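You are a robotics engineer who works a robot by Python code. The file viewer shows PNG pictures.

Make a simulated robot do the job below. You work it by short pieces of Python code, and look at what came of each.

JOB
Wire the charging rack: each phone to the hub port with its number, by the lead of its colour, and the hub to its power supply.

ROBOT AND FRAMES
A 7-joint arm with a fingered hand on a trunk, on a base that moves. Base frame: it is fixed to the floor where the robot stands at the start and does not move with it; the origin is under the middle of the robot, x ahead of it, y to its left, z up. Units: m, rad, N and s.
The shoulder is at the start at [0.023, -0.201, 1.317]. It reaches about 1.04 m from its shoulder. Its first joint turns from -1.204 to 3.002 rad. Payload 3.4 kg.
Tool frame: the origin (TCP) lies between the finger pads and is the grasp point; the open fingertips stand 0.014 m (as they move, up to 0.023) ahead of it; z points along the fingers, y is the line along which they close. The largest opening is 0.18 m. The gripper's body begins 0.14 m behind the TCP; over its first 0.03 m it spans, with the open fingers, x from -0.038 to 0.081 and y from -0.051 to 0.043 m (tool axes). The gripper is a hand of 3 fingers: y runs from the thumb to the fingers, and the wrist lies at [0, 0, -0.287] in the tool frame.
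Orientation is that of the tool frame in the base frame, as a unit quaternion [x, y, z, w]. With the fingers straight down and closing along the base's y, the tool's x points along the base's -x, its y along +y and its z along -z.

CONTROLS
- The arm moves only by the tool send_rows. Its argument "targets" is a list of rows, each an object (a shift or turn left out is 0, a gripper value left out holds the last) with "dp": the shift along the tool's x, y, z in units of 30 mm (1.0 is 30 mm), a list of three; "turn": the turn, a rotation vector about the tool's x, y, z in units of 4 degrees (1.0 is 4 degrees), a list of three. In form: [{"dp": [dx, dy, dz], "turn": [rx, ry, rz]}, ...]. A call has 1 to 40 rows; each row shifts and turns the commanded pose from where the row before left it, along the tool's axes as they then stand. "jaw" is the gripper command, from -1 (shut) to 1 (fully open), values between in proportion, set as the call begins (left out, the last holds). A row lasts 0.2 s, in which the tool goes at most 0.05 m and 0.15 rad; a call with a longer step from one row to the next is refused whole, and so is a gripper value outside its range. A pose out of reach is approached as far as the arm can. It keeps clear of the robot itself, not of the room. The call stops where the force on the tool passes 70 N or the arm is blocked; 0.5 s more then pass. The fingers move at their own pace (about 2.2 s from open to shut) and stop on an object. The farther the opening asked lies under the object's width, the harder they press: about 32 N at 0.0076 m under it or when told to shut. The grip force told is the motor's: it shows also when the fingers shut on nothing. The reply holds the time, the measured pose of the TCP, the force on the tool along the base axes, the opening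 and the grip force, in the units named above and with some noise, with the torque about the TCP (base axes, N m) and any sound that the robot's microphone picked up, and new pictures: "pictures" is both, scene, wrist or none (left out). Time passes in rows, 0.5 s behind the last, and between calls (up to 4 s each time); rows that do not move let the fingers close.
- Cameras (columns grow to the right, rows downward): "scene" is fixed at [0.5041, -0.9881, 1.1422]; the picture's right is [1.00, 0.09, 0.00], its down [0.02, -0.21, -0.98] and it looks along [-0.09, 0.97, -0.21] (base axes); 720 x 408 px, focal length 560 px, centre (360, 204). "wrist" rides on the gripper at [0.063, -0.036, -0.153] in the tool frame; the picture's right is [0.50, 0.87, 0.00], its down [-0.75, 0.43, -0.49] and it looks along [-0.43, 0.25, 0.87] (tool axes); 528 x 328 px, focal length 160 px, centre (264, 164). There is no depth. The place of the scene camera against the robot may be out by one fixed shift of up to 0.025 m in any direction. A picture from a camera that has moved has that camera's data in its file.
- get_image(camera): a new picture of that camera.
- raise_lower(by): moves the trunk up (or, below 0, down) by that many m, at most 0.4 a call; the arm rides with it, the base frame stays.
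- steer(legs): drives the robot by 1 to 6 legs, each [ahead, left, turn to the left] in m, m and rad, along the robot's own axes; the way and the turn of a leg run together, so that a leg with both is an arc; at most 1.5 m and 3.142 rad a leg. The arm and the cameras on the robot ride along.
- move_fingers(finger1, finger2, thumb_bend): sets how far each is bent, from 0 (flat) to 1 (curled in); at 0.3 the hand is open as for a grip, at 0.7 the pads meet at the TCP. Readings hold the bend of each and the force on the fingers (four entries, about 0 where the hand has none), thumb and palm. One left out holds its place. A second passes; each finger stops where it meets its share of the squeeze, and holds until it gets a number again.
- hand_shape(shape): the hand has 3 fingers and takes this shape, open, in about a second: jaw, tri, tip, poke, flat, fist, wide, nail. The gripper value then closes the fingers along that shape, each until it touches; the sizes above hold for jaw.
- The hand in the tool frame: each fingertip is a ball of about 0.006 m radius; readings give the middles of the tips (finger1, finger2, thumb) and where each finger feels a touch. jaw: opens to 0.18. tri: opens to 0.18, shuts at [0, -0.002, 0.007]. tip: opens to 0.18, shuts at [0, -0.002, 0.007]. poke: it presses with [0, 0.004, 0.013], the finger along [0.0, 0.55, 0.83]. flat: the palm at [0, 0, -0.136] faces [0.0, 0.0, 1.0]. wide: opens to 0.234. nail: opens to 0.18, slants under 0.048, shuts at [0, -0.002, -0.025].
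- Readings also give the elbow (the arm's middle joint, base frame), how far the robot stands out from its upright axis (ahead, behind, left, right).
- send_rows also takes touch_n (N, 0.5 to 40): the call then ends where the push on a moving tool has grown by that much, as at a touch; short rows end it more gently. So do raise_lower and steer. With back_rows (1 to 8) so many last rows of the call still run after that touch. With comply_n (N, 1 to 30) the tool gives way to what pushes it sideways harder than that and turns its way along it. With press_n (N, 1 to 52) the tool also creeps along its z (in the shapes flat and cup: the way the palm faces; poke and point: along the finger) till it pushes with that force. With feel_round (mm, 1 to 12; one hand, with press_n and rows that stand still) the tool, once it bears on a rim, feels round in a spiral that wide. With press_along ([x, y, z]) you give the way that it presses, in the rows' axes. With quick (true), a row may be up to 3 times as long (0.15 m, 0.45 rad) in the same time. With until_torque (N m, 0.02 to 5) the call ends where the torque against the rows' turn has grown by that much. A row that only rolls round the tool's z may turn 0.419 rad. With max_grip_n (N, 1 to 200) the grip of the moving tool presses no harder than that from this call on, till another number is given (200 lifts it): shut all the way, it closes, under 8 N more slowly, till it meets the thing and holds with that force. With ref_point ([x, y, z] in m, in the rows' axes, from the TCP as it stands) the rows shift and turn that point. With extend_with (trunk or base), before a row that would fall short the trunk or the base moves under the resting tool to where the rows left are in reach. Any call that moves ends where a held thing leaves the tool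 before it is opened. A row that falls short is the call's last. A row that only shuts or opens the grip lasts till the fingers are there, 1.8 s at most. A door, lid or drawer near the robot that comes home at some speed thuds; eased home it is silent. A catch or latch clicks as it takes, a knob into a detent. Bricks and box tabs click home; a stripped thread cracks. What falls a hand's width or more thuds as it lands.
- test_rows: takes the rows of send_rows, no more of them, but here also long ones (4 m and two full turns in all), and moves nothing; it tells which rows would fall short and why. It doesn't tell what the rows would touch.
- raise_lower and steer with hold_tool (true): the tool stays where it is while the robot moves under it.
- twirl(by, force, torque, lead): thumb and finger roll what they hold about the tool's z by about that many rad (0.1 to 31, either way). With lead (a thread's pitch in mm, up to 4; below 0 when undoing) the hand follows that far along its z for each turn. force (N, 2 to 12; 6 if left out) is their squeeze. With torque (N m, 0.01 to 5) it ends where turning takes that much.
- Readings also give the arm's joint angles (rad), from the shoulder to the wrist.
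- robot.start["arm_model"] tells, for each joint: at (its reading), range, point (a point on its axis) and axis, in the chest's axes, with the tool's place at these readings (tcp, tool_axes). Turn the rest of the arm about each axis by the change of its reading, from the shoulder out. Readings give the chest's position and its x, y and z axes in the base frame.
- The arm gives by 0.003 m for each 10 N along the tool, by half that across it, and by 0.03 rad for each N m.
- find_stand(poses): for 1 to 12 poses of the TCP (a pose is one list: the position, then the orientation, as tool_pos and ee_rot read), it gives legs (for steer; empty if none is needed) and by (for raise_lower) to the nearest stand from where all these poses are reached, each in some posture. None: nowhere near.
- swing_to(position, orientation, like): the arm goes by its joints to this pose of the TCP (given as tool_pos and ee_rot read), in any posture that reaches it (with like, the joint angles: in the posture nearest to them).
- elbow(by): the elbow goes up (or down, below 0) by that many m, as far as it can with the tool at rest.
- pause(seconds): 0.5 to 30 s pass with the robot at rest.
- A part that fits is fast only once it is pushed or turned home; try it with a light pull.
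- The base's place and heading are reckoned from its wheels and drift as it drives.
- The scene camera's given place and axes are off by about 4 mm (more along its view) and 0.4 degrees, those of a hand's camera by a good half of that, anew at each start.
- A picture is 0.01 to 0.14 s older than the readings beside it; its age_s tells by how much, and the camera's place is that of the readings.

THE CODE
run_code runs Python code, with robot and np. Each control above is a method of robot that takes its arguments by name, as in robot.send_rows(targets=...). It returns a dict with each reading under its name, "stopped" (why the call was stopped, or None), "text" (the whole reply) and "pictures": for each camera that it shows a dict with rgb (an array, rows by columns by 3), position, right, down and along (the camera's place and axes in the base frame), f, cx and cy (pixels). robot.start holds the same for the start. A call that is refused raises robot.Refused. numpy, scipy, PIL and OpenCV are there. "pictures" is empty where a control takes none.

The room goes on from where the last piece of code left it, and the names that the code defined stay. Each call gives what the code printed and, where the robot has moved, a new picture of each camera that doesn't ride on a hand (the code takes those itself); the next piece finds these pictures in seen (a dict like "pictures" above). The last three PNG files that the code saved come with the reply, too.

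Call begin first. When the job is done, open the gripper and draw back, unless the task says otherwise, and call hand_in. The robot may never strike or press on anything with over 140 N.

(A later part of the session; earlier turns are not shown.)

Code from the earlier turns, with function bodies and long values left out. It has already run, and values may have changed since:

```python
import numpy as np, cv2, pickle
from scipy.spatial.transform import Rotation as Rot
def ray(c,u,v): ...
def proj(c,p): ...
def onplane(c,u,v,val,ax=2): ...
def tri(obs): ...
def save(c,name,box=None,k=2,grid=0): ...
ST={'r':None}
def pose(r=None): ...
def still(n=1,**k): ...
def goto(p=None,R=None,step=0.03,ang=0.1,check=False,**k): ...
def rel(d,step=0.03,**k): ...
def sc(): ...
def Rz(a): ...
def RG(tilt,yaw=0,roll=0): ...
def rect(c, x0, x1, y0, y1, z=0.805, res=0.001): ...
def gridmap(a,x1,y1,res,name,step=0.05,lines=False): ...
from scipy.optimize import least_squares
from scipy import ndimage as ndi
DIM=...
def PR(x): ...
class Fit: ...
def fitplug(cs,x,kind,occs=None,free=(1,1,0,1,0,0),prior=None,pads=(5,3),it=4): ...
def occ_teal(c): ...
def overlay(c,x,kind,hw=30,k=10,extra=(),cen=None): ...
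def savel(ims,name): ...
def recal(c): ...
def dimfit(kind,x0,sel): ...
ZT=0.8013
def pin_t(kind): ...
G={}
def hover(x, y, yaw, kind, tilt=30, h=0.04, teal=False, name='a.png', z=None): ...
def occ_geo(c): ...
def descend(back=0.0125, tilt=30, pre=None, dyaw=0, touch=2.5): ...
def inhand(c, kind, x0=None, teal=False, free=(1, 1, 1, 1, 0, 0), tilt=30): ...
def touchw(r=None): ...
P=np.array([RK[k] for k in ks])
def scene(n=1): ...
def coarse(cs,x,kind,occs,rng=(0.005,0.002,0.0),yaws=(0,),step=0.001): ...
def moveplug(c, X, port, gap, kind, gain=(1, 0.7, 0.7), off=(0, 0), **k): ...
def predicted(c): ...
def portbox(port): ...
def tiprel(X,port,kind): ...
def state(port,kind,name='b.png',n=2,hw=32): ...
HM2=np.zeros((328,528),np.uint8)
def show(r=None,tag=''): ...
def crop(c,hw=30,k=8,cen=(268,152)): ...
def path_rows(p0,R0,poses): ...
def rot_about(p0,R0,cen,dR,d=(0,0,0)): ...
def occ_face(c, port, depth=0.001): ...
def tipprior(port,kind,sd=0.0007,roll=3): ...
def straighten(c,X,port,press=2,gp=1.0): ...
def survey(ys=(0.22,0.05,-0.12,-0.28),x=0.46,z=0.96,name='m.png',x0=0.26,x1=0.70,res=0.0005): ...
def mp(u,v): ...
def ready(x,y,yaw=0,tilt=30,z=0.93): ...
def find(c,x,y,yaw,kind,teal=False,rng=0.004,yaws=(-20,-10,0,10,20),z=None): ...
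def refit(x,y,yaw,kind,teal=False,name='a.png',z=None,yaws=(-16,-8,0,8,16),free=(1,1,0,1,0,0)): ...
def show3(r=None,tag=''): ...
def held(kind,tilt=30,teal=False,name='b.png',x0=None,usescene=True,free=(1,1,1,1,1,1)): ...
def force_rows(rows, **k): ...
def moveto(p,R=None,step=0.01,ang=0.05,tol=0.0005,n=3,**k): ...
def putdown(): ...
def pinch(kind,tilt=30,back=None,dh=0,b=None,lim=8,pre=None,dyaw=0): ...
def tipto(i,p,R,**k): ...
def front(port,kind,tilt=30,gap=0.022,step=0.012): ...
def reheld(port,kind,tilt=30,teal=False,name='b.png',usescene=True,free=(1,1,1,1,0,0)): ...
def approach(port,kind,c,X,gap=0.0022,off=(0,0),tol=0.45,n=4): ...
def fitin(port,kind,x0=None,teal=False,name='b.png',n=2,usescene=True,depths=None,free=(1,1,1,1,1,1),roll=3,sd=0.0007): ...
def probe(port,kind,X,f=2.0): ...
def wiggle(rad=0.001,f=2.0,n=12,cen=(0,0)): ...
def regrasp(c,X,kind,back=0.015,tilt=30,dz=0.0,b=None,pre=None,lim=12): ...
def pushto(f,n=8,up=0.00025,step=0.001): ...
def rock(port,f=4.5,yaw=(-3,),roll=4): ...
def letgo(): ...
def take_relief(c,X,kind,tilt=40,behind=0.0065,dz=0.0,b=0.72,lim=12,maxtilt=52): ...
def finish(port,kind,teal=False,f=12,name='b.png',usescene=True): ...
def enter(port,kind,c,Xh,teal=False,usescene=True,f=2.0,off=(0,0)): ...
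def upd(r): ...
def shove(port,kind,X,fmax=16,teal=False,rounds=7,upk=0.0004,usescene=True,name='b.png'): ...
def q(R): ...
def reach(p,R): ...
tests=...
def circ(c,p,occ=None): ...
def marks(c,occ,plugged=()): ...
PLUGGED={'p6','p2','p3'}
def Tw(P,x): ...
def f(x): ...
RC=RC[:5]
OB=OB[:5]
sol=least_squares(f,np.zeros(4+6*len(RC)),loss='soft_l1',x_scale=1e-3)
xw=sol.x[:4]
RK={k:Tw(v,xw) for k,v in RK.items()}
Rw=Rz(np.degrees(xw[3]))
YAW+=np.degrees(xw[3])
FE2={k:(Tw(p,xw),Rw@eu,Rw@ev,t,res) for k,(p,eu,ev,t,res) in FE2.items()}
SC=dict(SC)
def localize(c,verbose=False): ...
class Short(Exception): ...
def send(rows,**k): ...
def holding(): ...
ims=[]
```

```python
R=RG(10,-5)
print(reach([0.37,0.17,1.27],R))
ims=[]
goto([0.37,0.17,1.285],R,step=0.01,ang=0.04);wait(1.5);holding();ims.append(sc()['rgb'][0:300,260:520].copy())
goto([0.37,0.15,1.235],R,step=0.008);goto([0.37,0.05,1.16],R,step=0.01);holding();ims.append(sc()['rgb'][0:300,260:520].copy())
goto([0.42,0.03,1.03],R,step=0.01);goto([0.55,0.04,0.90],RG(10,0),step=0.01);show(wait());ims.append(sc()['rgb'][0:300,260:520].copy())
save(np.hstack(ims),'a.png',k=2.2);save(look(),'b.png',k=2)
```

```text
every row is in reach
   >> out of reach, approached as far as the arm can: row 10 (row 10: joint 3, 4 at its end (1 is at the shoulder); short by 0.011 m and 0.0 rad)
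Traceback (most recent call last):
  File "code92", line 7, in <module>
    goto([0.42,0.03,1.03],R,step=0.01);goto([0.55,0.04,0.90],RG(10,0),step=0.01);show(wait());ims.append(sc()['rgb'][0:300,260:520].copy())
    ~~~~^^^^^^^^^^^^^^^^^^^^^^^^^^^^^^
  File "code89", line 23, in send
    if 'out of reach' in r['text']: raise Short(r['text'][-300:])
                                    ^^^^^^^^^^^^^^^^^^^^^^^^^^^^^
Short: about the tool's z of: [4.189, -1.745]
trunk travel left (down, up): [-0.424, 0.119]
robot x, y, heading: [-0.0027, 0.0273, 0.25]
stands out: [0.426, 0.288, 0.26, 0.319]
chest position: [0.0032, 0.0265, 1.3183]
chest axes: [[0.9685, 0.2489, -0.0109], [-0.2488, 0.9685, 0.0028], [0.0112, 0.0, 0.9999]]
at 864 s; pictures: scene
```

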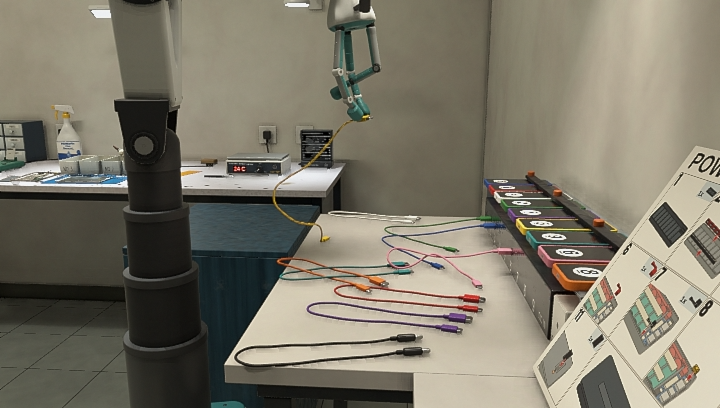

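```python
print(pose()[0],ST['r']['joint angles'])
ims=[]
goto([0.47,0.05,1.08],R,step=0.01);holding();ims.append(sc()['rgb'][60:300,260:520].copy())
goto([0.55,0.04,0.96],R,step=0.01);holding();ims.append(sc()['rgb'][60:300,260:520].copy())
goto([0.59,0.04,0.88],RG(10,0),step=0.01);show(wait());ims.append(sc()['rgb'][60:300,260:520].copy())
save(np.hstack(ims),'a.png',k=2.2);save(look(),'b.png',k=2.5)
```

```text
[0.4015 0.0362 1.0828] [2.752, 0.133, -2.562, 2.512, 2.021, -0.499, -1.269]
 F [-0.49, 0.13, -0.07] ff [5.6, 5.5] tips [ 9.4 11.2  9.2 -8.8  3.   7.9] mid 584.1 39.1 h69.6 tch [-1.  2. -7. -2. -2. -7.]
at 872 s; pictures: scene, a.png, b.png
```

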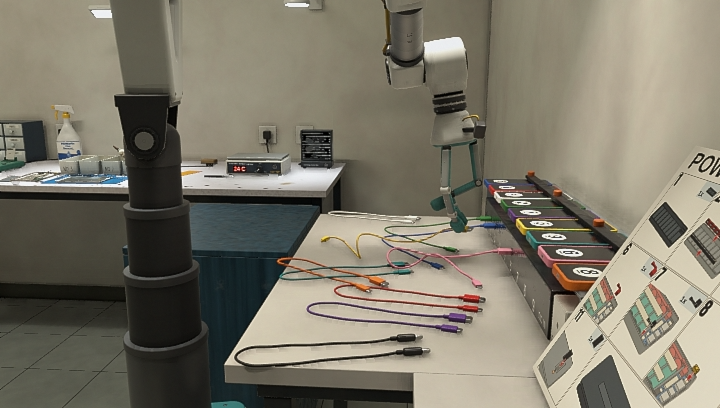

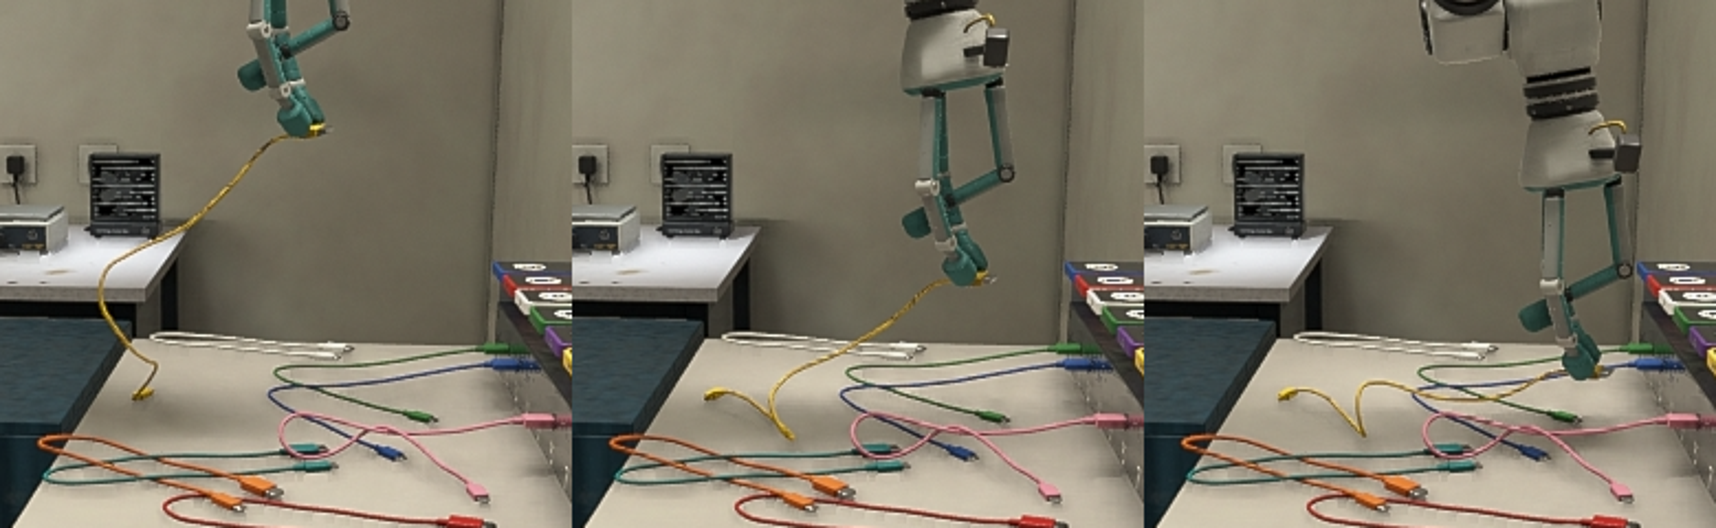

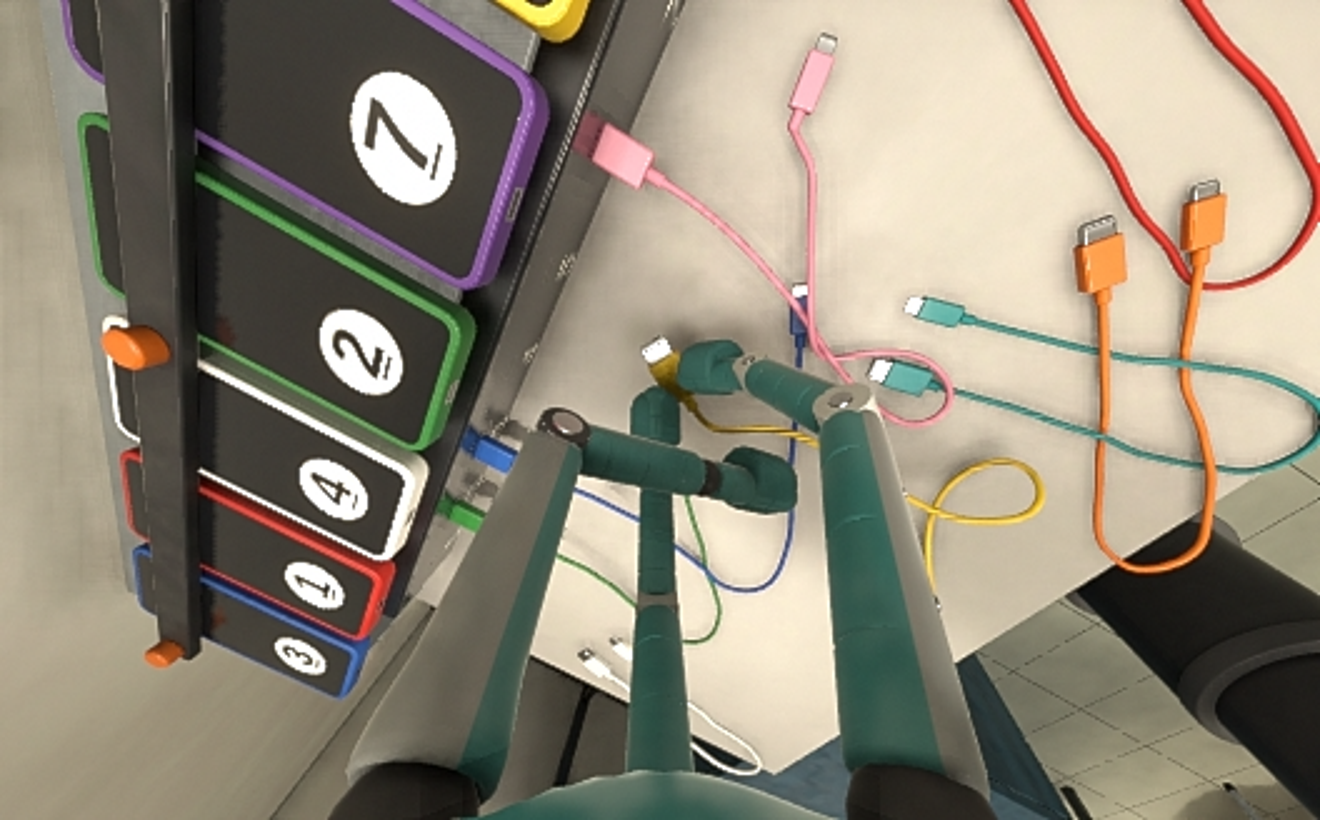

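```python
goto([0.595,0.04,0.83],RG(10,15),step=0.01);putdown()
goto(np.array([0.59,0.04,ZT+0.045])-RG(30,0)@pin_t('A'),RG(30,0));still(1)
c=look(2);gridmap(rect(c,0.54,0.66,-0.02,0.11,z=0.806,res=0.0002),0.66,0.11,0.0002,'m.png',step=0.01)
```

```text
at 883 s; pictures: scene, m.png
```

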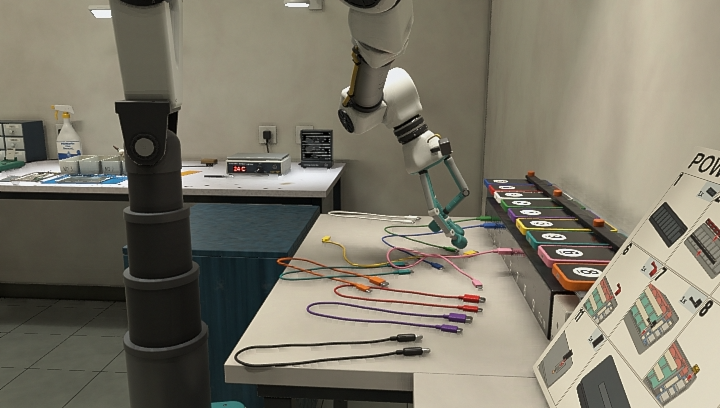

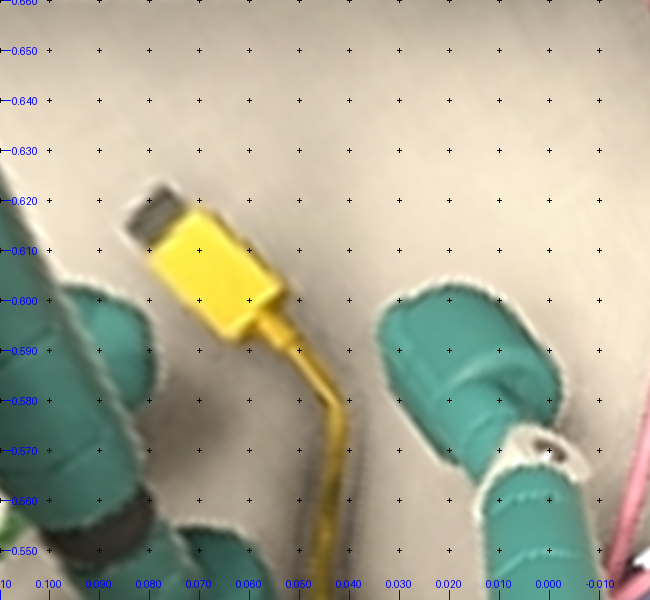

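```python
X=hover(0.604,0.067,45,'A')
pinch('A',lim=10,back=0.014);holding()
rel([-0.01,0,0.04],step=0.008)
front('p5','A');holding()
c,Xh=held('A')
```

```text
plug [ 0.612   0.0741  0.8048 46.452   0.      0.    ] rms 0.51 mid [0.6042 0.0659 0.8048] joints [1.51, 0.789, -2.189, 1.969, 0.641, -0.691, -1.979]
err [-0.1  0.2 -0.6]
pre F [0.62, 0.24, -0.17] ff [0.0, 0.0] tips [ 16.1   9.    7.1 -14.8   8.7   7.3] mid 600.3 60.7 h10.3 tch [nan nan nan nan nan nan]  
closed F [0.33, 0.38, 2.61] ff [6.1, 6.7] tips [  9.9   4.2   8.5 -11.1   4.5   9.1] mid 603.4 66.7 h11.3 tch [-2.  3. -7.  2. -3. -8.]  
front F [-0.23, -0.3, -0.28] ff [5.4, 5.8] tips [  8.3   3.4   6.8 -10.2  11.   10.2] mid 620.8 32.3 h47.0 tch [ 1.  2. -7.  1. -1. -6.]  
held [  0.6313   0.0375   0.8397   9.4732  -1.2976 -16.015 ] rel ang [  8.5  -1.3 -16.1] rms 1.10 pinch in plug [-10.1  -4.7   8.7]
at 899 s; pictures: scene, a.png, b.png
```

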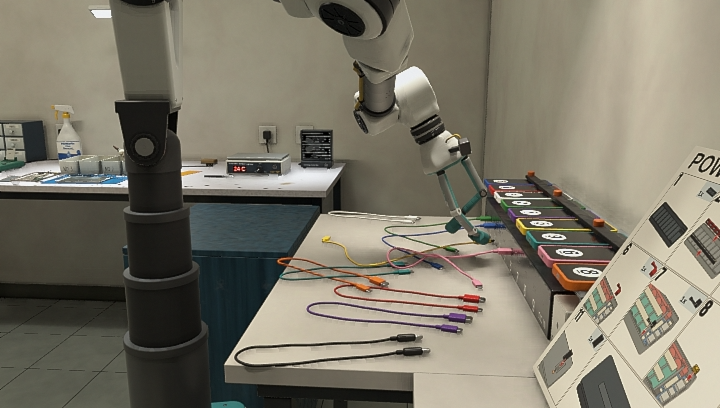

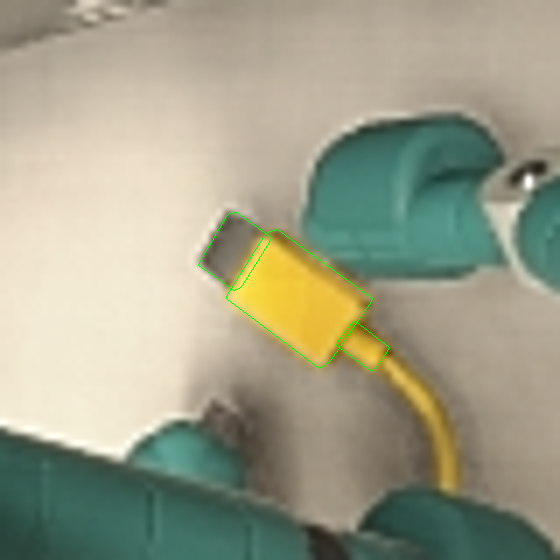

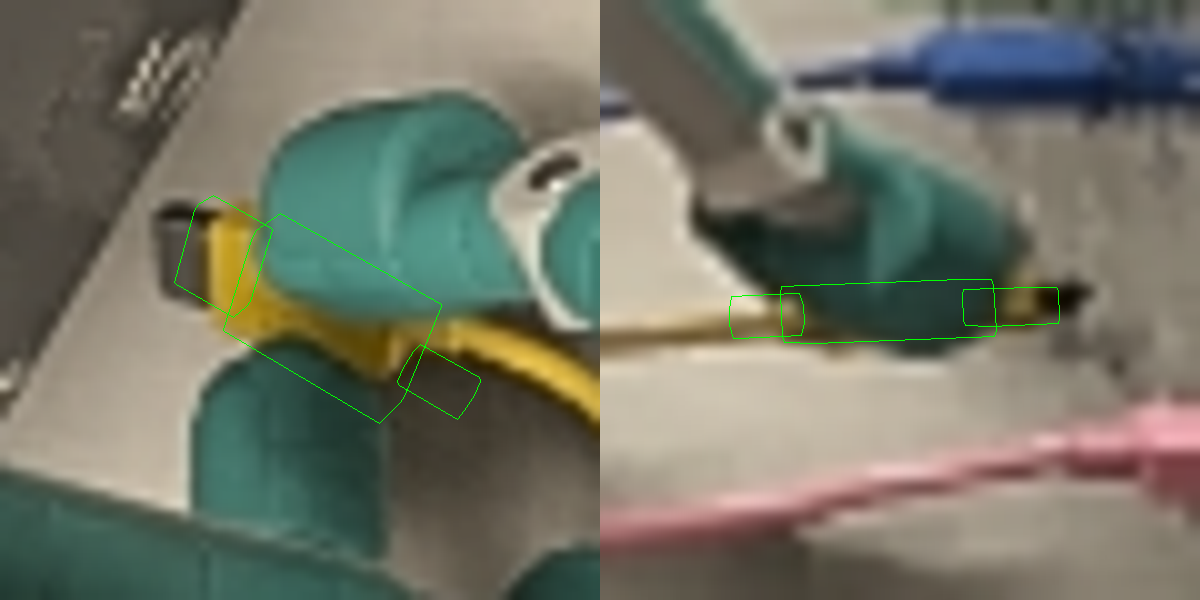

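```python
still(2,max_grip_n=5);show(wait(1),'lim5')
def held(kind,tilt=30,teal=False,name='b.png',x0=None,usescene=True,free=(1,1,1,1,1,1),pitch=None):
    s=scene(2);c=localize(look(2));mid=c['p']+c['R']@c['tips'][:2].mean(0);Rh=c['R']@RG(tilt).T
    occs=[occ_geo(c) if teal else occ_teal(c),occ_geo_s(s,c) if teal else occ_teal(s)]
    e=Rot.from_matrix(Rh).as_euler('ZYX',degrees=True)
    # guess yaw and roll from how the two tips stand against each other
    d=c['R']@(c['tips'][1]-c['tips'][0]);dl=Rh.T@d;dl[1]=DIM[kind]['W']+0.002
    e0=e+[np.degrees(np.arctan2(-dl[0],dl[1])),0,0.7*np.degrees(np.arctan2(dl[2],dl[1]))]
    if pitch is not None: e0[1]=pitch
    tc=touchw()-pose()[0]+c['p'];con=np.nanmean(tc,0) if np.isfinite(tc).any() else mid-[0,0,0.006]
    if x0 is None:
        x0=np.r_[con+PR(np.r_[0,0,0,e0])@[0.012,0,-0.001],e0]
        x0=coarse([c],x0,kind,occs,rng=(0.006,0.002,0.0),yaws=(-10,-5,0,5,10))
    def prior(x):
        q=PR(x).T@(con-x[:3]);return np.array([q[1]/0.0007,(q[2]-0.001)/0.0015,(x[4]-e0[1])/5,(x[5]-e0[2])/6])*1.5
    cs=[c,s] if usescene else [c]
    X,rms=fitplug(cs,x0,kind,occs[:len(cs)],free=free,prior=prior,pads=(4,3))
    print('held',X,'rel ang',(X[3:]-e).round(1),'guess',(e0-e).round(1),'rms %.2f'%rms,'pinch in plug',(PR(X).T@(mid-X[:3])*1000).round(1))
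    savel([overlay(c,X,kind),overlay(s,X,kind,hw=20,k=15)],name);G['rel']=(c['R'].T@(X[:3]-c['p']),c['R'].T@PR(X));return c,X
c,Xh=held('A')
```

```text
lim5 F [0.09, -0.02, 0.11] ff [2.6, 2.8] tips [ 9.   4.2  8.1 -9.1 10.8  9.1] mid 620.6 31.5 h46.9 tch [ 1.  3. -6.  2. -1. -7.]  
held [  0.6305   0.0381   0.8391   8.7344  -0.2051 -13.7568] rel ang [  7.8  -0.2 -13.8] guess [16.7  0.  -9.4] rms 1.14 pinch in plug [-9.7 -5.7  8.2]
at 901 s; pictures: scene, b.png
```

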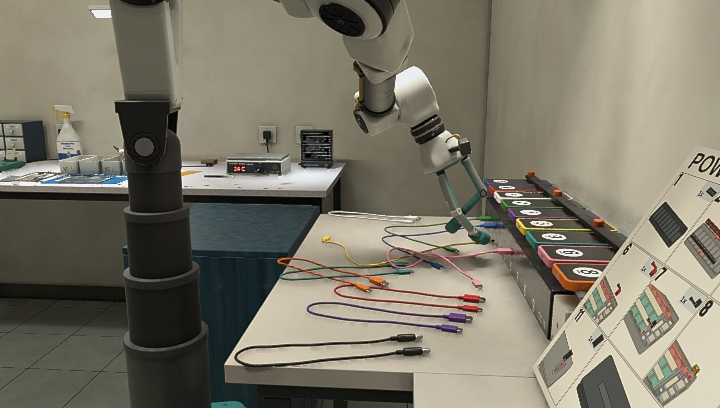

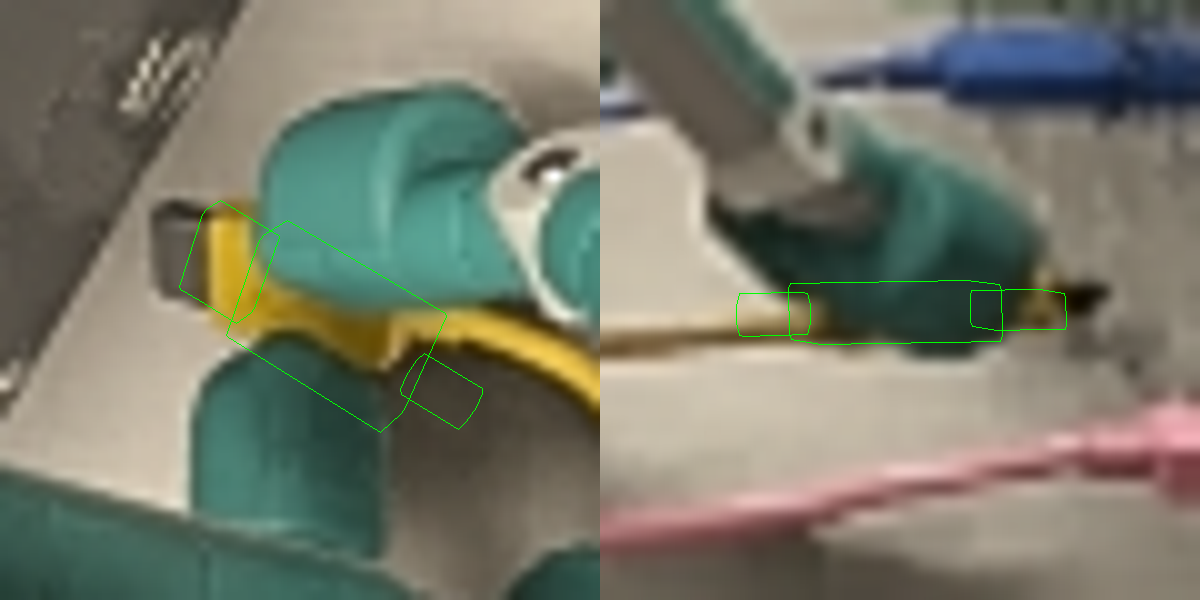

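```python
import inspect
s=scene(2);c=localize(look(2),False)
save(c,'a.png',None,2) if False else None
from PIL import Image
Image.fromarray(np.clip(c['rgb'],0,255).astype(np.uint8)).resize((1056,656),Image.BICUBIC).save('a.png')
Image.fromarray(np.clip(s['rgb'],0,255).astype(np.uint8)).resize((1440,816),Image.BICUBIC).save('b.png')
print(c['p'],c['tips']);print(ST['r']['text'])
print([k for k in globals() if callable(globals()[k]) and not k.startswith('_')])
```

```text
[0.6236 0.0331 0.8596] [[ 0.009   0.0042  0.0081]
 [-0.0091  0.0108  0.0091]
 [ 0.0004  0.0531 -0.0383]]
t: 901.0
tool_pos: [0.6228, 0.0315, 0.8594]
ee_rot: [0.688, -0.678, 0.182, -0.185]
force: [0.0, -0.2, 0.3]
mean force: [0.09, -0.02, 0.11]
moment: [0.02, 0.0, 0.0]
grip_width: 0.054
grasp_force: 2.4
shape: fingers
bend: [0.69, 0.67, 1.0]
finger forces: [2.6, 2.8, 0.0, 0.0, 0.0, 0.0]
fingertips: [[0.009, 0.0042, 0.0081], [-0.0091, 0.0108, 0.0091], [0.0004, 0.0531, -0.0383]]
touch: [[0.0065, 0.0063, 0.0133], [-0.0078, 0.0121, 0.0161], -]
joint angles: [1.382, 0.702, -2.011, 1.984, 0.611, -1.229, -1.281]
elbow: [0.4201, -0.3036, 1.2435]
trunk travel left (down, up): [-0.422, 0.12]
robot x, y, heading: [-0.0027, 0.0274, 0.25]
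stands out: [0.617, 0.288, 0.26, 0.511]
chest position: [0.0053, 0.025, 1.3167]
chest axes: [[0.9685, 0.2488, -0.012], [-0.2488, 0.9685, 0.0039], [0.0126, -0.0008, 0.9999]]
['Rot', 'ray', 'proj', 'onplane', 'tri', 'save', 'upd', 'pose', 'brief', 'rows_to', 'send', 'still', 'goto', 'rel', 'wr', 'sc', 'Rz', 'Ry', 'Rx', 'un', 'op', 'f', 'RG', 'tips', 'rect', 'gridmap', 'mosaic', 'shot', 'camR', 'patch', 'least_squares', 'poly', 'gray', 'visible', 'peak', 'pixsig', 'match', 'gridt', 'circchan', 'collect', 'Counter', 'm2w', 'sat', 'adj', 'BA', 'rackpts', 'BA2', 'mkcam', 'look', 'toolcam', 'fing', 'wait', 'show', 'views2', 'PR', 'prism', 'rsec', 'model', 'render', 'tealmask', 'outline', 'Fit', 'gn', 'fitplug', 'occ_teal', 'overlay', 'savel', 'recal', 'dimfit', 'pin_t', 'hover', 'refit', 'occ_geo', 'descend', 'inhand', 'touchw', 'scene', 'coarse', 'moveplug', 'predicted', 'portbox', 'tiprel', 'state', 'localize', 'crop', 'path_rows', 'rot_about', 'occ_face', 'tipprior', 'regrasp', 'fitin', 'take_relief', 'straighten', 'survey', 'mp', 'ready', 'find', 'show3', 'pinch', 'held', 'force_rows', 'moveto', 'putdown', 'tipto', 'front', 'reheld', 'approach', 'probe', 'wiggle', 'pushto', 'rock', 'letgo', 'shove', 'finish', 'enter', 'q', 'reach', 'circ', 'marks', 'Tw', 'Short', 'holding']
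at 901 s; pictures: a.png, b.png
```

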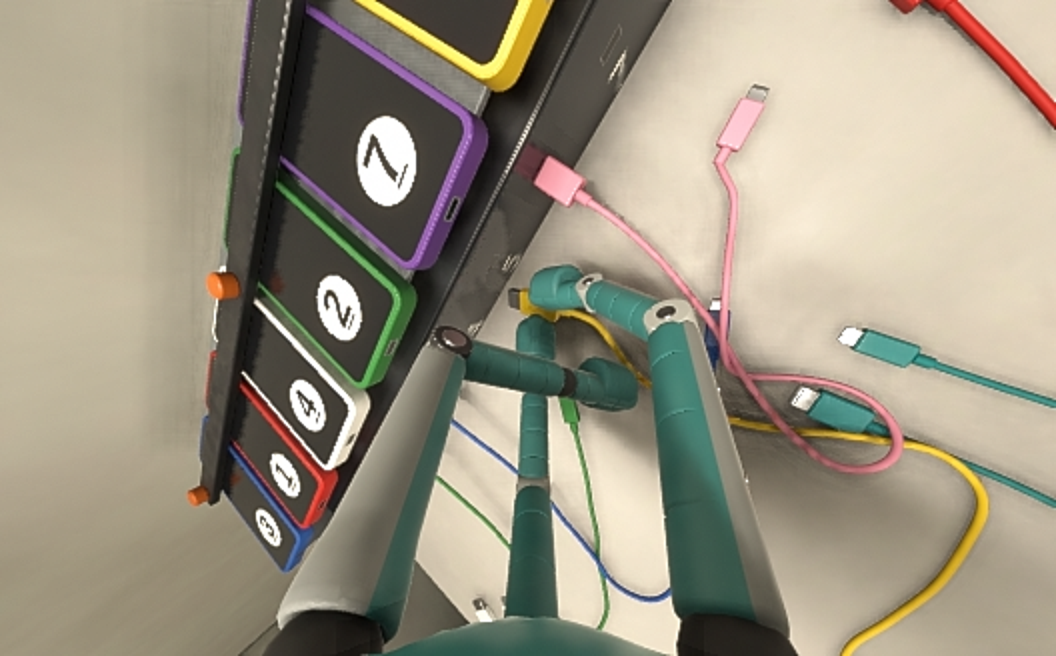

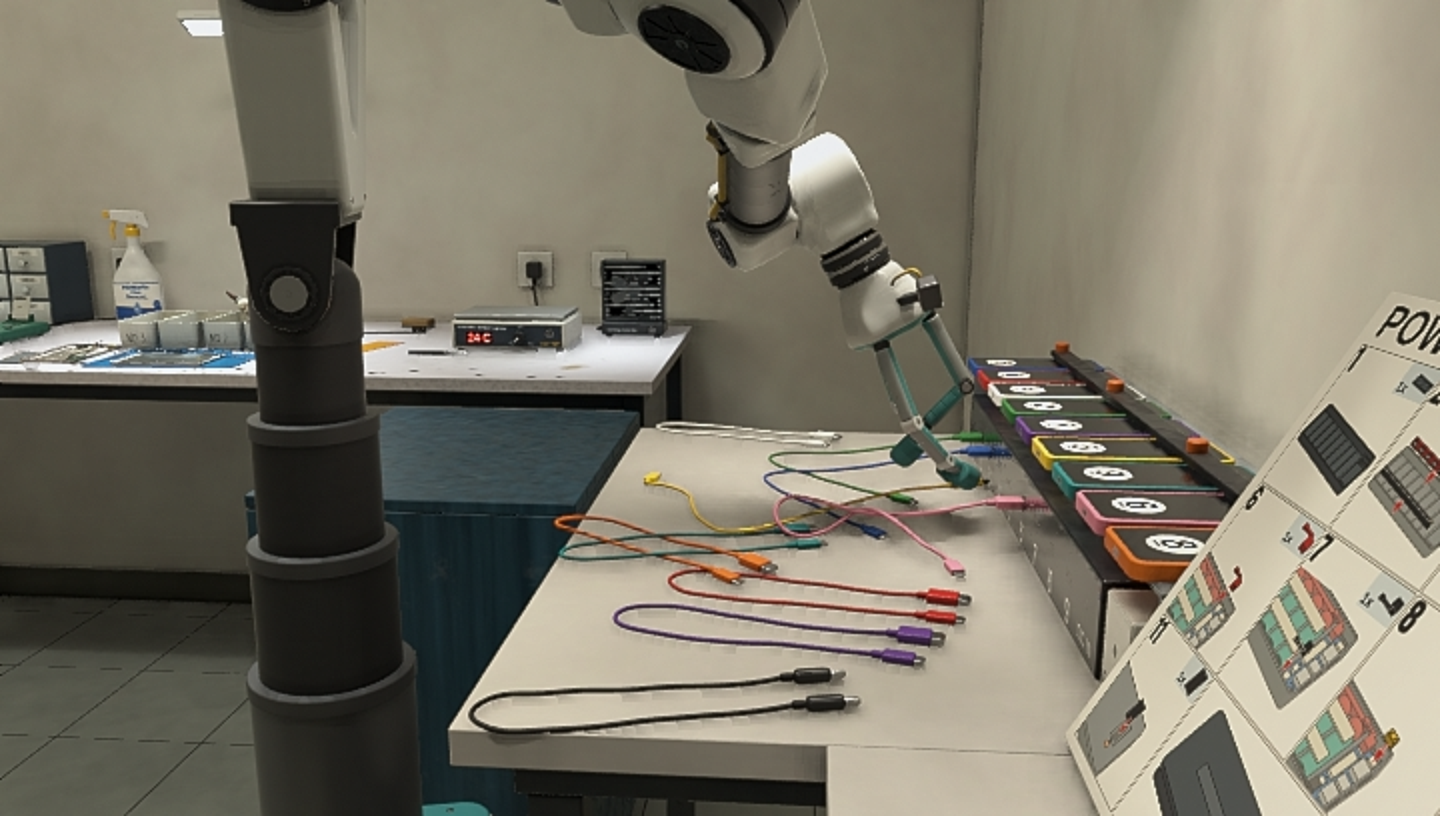

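```python
p,R=pose()
goto(p+[-0.035,0.008,0],Rz(-15)@R,step=0.008,ang=0.04);show(wait())
putdown()
c=look(2);savel([crop(c,c['p']-[0,0,0.04],60,5)] ,'a.png') if False else None
Image.fromarray(np.clip(c['rgb'],0,255).astype(np.uint8)).resize((1056,656),Image.BICUBIC).save('a.png')
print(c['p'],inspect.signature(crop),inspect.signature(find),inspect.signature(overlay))
```

```text
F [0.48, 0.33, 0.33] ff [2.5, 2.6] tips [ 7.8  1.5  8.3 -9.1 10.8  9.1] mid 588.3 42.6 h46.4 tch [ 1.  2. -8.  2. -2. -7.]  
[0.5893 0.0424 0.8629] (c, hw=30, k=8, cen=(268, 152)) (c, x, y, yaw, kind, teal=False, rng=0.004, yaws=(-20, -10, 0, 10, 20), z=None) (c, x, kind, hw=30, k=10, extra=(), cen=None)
at 910 s; pictures: scene, a.png
```

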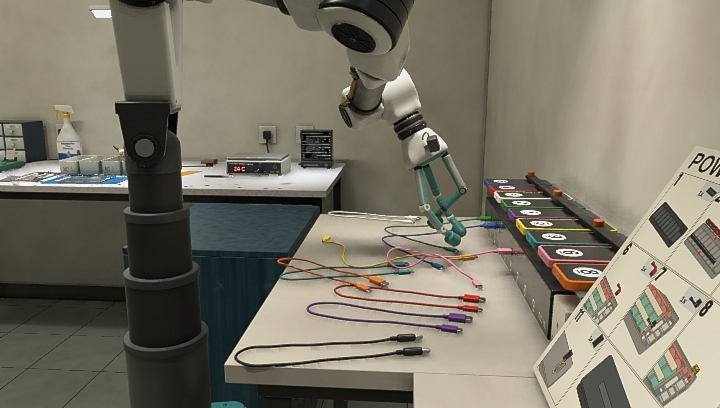

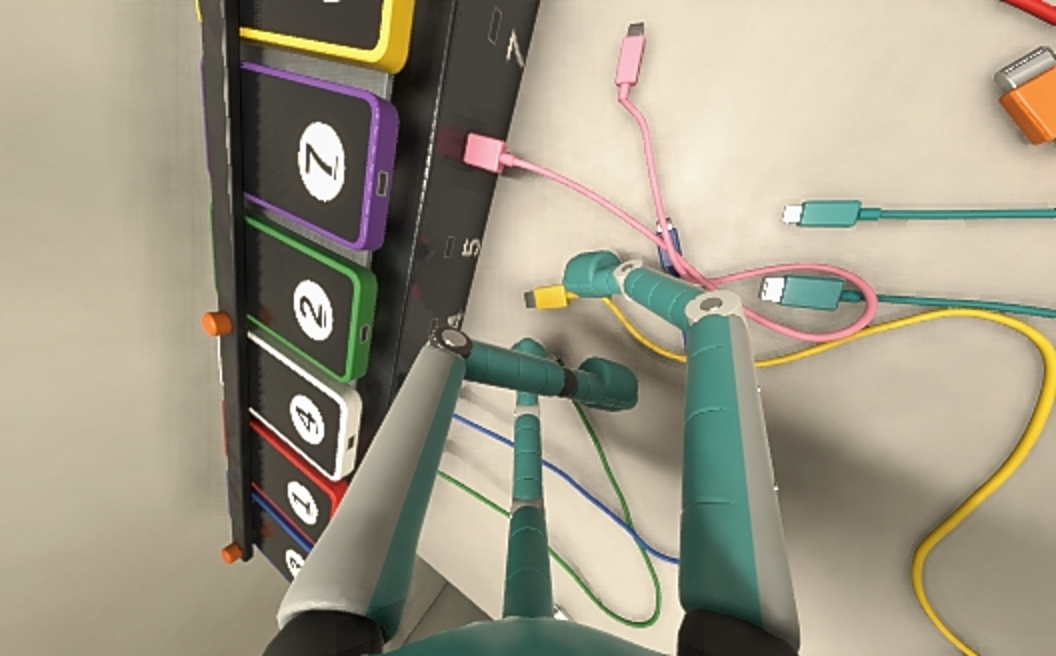

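```python
P=onplane(c,(552/2,297/2),ZT+0.005) if True else None
print(P)
X=refit(P[0],P[1],15,'A')
```

```text
Traceback (most recent call last):
  File "code101", line 1, in <module>
    P=onplane(c,(552/2,297/2),ZT+0.005) if True else None
      ~~~~~~~^^^^^^^^^^^^^^^^^^^^^^^^^^
TypeError: onplane() missing 1 required positional argument: 'val'
at 910 s; pictures: none, as the robot has not moved
```

```python
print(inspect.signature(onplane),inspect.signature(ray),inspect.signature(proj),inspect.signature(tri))
def px2w(c,u,v,z):
    d=np.array(c['along'])+np.array(c['right'])*(u-c['cx'])/c['f']+np.array(c['down'])*(v-c['cy'])/c['f']
    p=np.array(c['position']);return p+d*(z-p[2])/d[2]
P=px2w(c,552/2,297/2,ZT+0.005);print(P)
X=refit(P[0],P[1],10,'A')
```

```text
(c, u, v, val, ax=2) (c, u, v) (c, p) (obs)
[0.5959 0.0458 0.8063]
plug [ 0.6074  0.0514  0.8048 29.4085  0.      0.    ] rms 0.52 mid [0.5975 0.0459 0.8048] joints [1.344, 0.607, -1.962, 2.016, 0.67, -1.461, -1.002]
at 910 s; pictures: a.png
```

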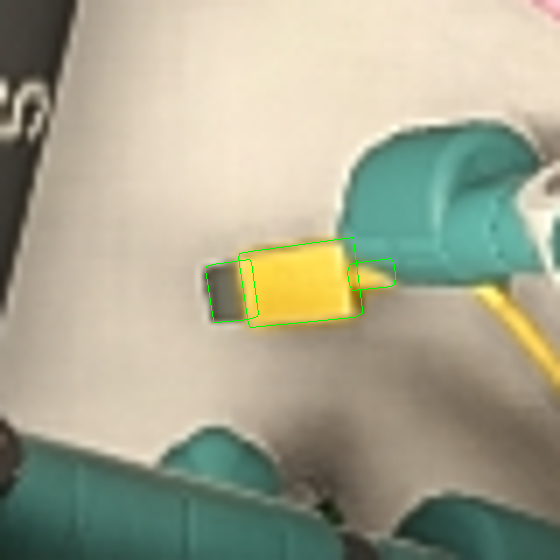

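```python
print(reach(np.array([0.59,0.043,0.83]),RG(30,29)))
goto(pose()[0]+[0,0.003,0],RG(30,27),step=0.01,ang=0.05);still(1)
X=refit(0.5975,0.0459,29,'A')
pinch('A',lim=7,back=0.013);holding()
rel([0,0,0.012],step=0.004);show(wait())
rel([0,0,0.028],step=0.008);show(wait())
c,Xh=held('A')
```

```text
every row is in reach
plug [ 0.6074  0.0509  0.8048 29.2214  0.      0.    ] rms 0.47 mid [0.5975 0.0454 0.8048] joints [1.436, 0.824, -2.112, 2.089, 0.522, -0.967, -1.627]
err [-0.   0.5 -0.3]
pre F [0.0, 0.1, 0.04] ff [0.0, 0.1] tips [ 15.9   8.6   6.9 -16.3   9.5   7.3] mid 593.0 43.4 h10.1 tch [nan nan nan nan nan nan]  
closed F [-0.06, 0.53, 1.22] ff [4.3, 4.4] tips [  9.4   5.7   8.7 -10.3   4.8   9.1] mid 596.1 46.7 h12.8 tch [ 0.  1. -7.  1. -2. -7.]  
 F [-0.31, -0.12, -0.2] ff [4.1, 4.1] tips [ 10.2   6.2   9.  -10.4   6.7   8.9] mid 596.0 45.1 h21.3 tch [-1.  2. -7.  2. -1. -8.]  
 F [-0.19, -0.37, -0.22] ff [4.1, 4.1] tips [ 10.2   6.2   9.  -10.4   6.7   8.9] mid 596.1 46.2 h50.9 tch [ 0.  2. -7.  3. -2. -7.]  
held [ 0.6083  0.0537  0.8434 33.5013  1.7577 -1.8004] rel ang [ 4.3  1.8 -1.8] guess [ 1.6  0.  -0.4] rms 0.88 pinch in plug [-13.7  -0.2   8.5]
at 924 s; pictures: scene, a.png, b.png
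```

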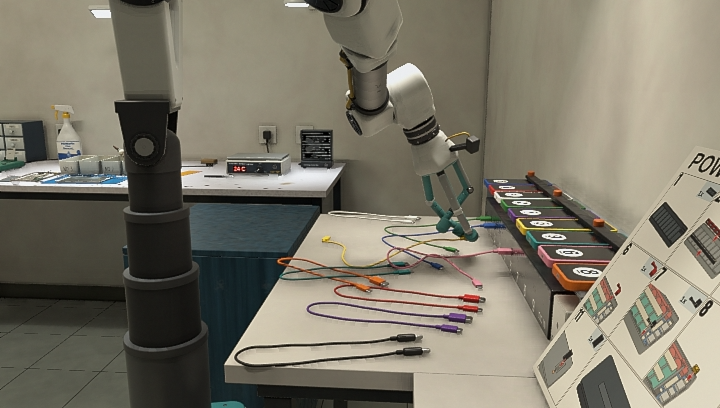

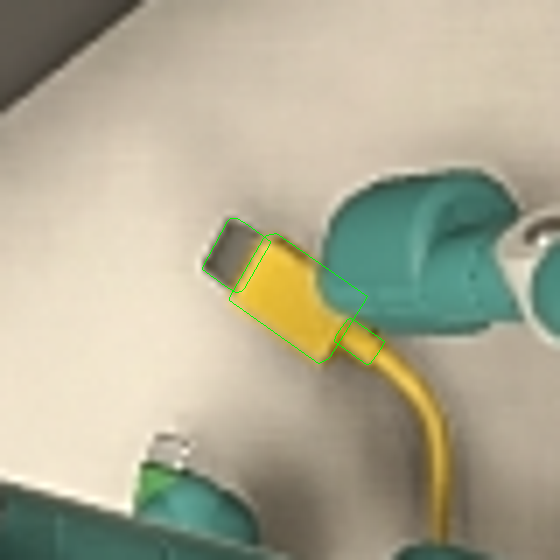

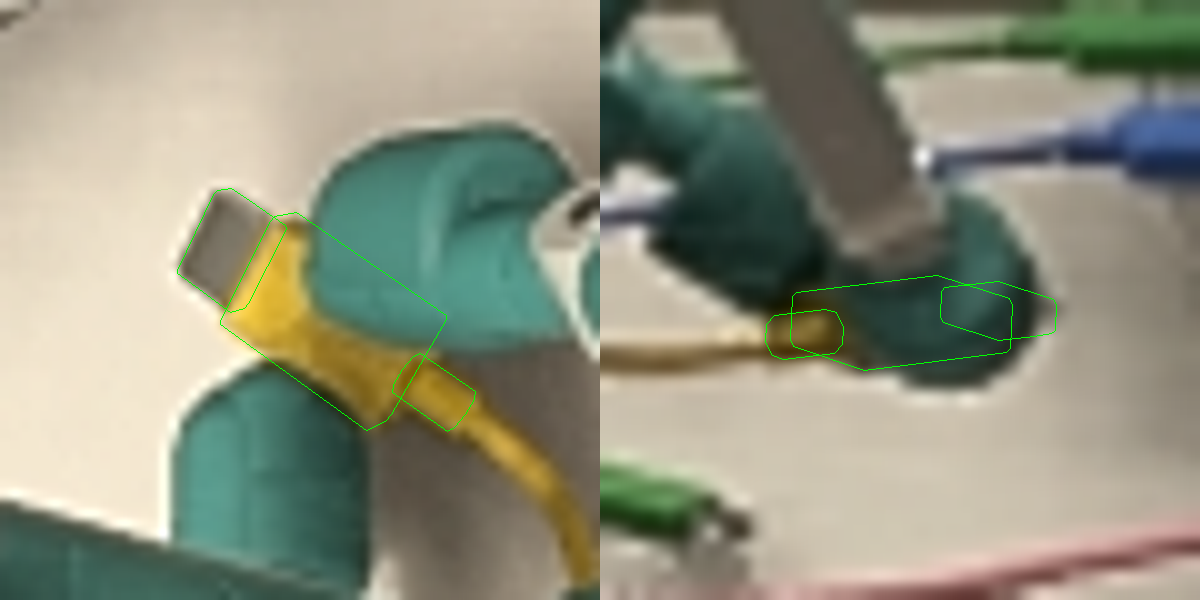

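```python
p,R=pose()
goto(p+[0.02,-0.02,0.0],RG(30,15),step=0.008,ang=0.04);show(wait())
front('p5','A')
c=localize(look(2),False);x0=predicted(c)
c,Xh=held('A',x0=x0)
```

```text
F [-0.21, -0.23, -0.05] ff [4.1, 4.1] tips [ 10.3   4.8   8.3 -10.4   6.7   8.9] mid 615.6 25.8 h52.1 tch [ 0.  2. -9.  1. -2. -8.]  
front F [-0.11, 0.1, 0.12] ff [4.0, 4.1] tips [ 10.3   4.8   8.3 -10.1   7.1   9. ] mid 622.8 32.4 h45.7 tch [ 1.  3. -9.  1. -2. -8.]  
held [ 0.6371  0.0337  0.8387  7.7913 -4.6821 -5.0606] rel ang [ 6.9 -4.8 -4.8] guess [ 5.4  0.  -4. ] rms 0.88 pinch in plug [-12.8  -0.6   9.2]
at 929 s; pictures: scene, b.png
```

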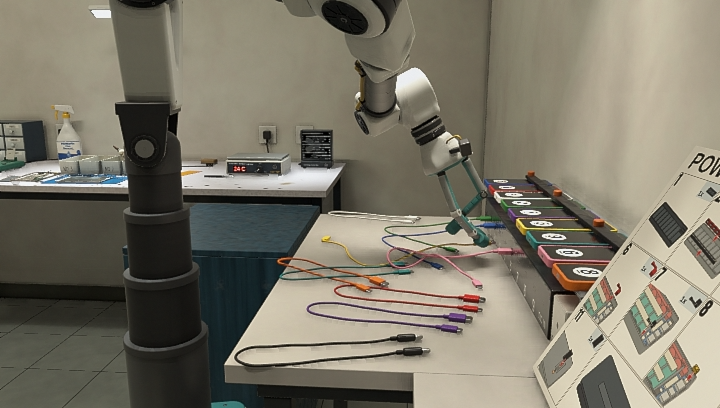

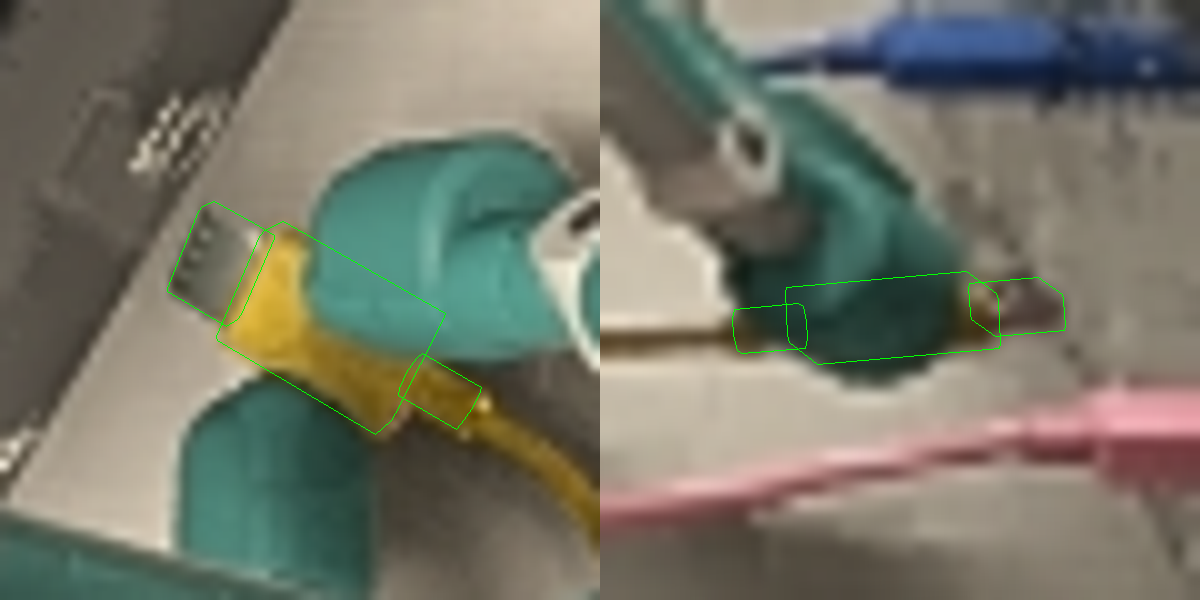

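```python
c,X=enter('p5','A',c,Xh)
```

```text
F [-0.03, -0.04, -0.28] ff [4.0, 4.2] tips [ 10.3   4.8   8.3 -10.1   7.1   9. ] mid 636.1 30.2 h47.2 tch [ 2.  3. -9.  1. -1. -7.]  
pred [-4.9 -0.5  0.4] fit [-4.9 -0.5  0.4] [ 1.  -1.9 -1.7] rms 0.71
appr [-2.8  1.  -0.1]
appr [-2.4  0.1  0.5]
touch F [-0.72, -0.27, -0.01] ff [3.8, 3.7] tips [ 10.7   7.2   9.4 -10.1   7.1   9. ] mid 643.0 32.9 h48.4 tch [ 0.  3. -6. -1. -2. -8.]  
more F [-0.36, 0.04, 0.14] ff [3.6, 3.8] tips [ 9.9  6.   8.8 -9.7  7.5  8.8] mid 644.7 33.8 h48.7 tch [ 1.  3. -8.  0. -1. -8.]  
more F [-1.84, 0.22, 0.13] ff [4.1, 3.9] tips [10.   7.   8.7 -9.7  7.5  8.8] mid 642.6 32.1 h48.4 tch [ 1.  2. -9.  1. -1. -7.]  
pred [3.1196 0.5277 1.4955]
fit [ 7.5 26.   4.9] rms 0.69 tip [-0.6  1.5 -3.9]
at 939 s; pictures: scene, a.png, b.png
```

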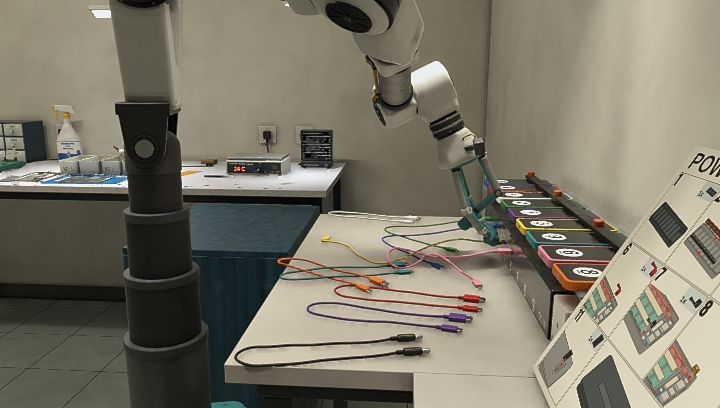

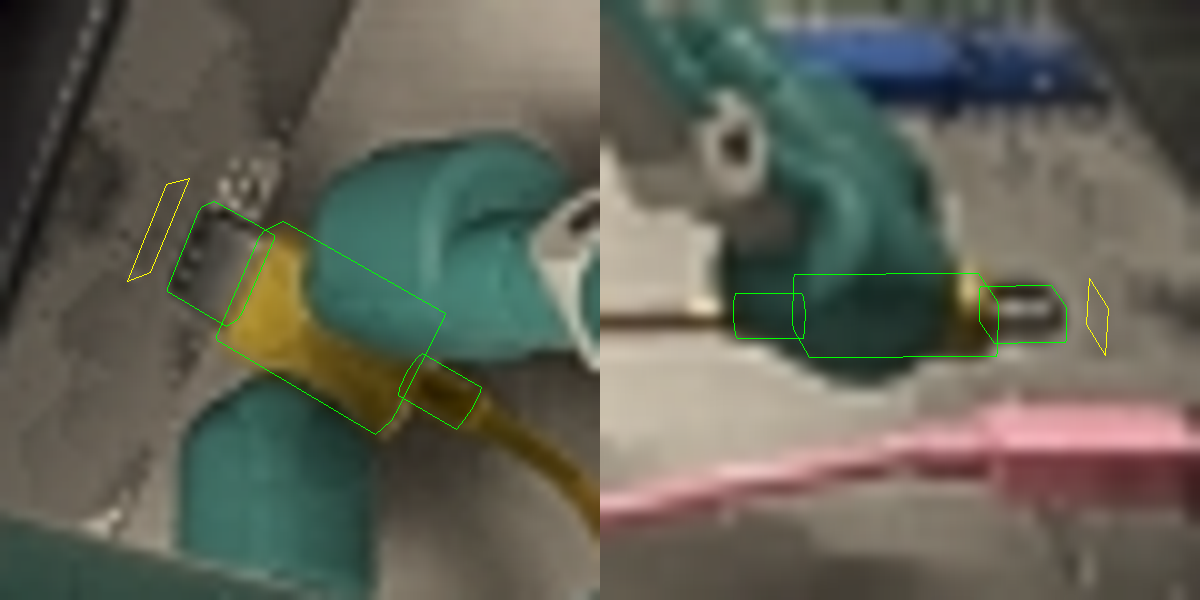

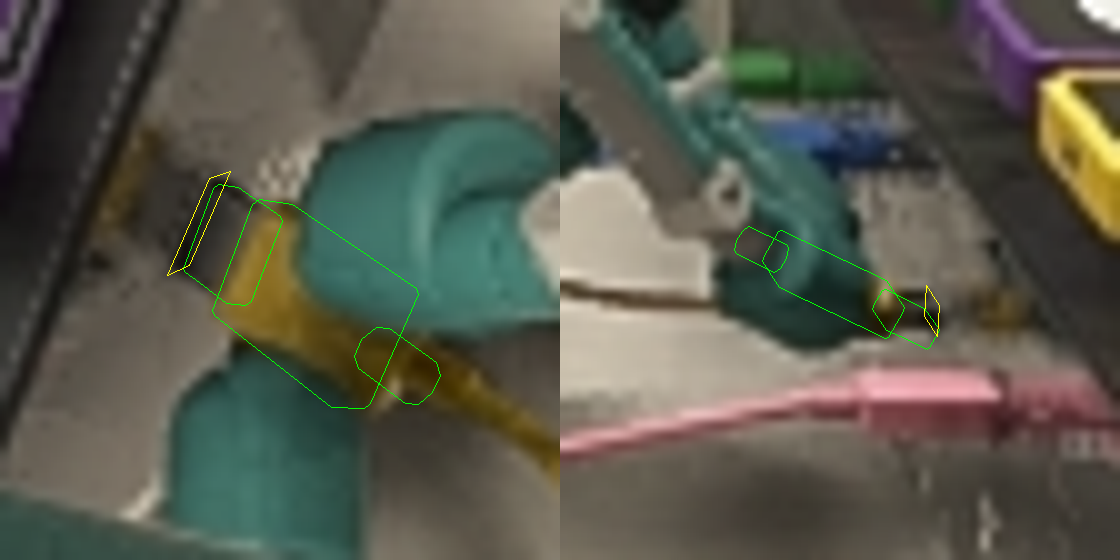

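```python
rock('p5',f=1.8,yaw=(-2,),roll=3)
c,X=fitin('p5','A',np.r_[0,0,0,2,0,0],depths=[-.001,0,.001,.002],free=(1,1,1,1,0,0))
```

```text
rock F [-2.35, -0.32, -0.01] ff [3.6, 3.8] tips [10.   7.   8.7 -9.7  7.5  8.8] mid 645.1 33.2 h48.0 tch [ 1.  2. -7. -0. -1. -8.]  
fit [ -7. -14.   0.] rms 0.63 tip [-1.9  0.4  0.1]
at 942 s; pictures: scene, b.png
```

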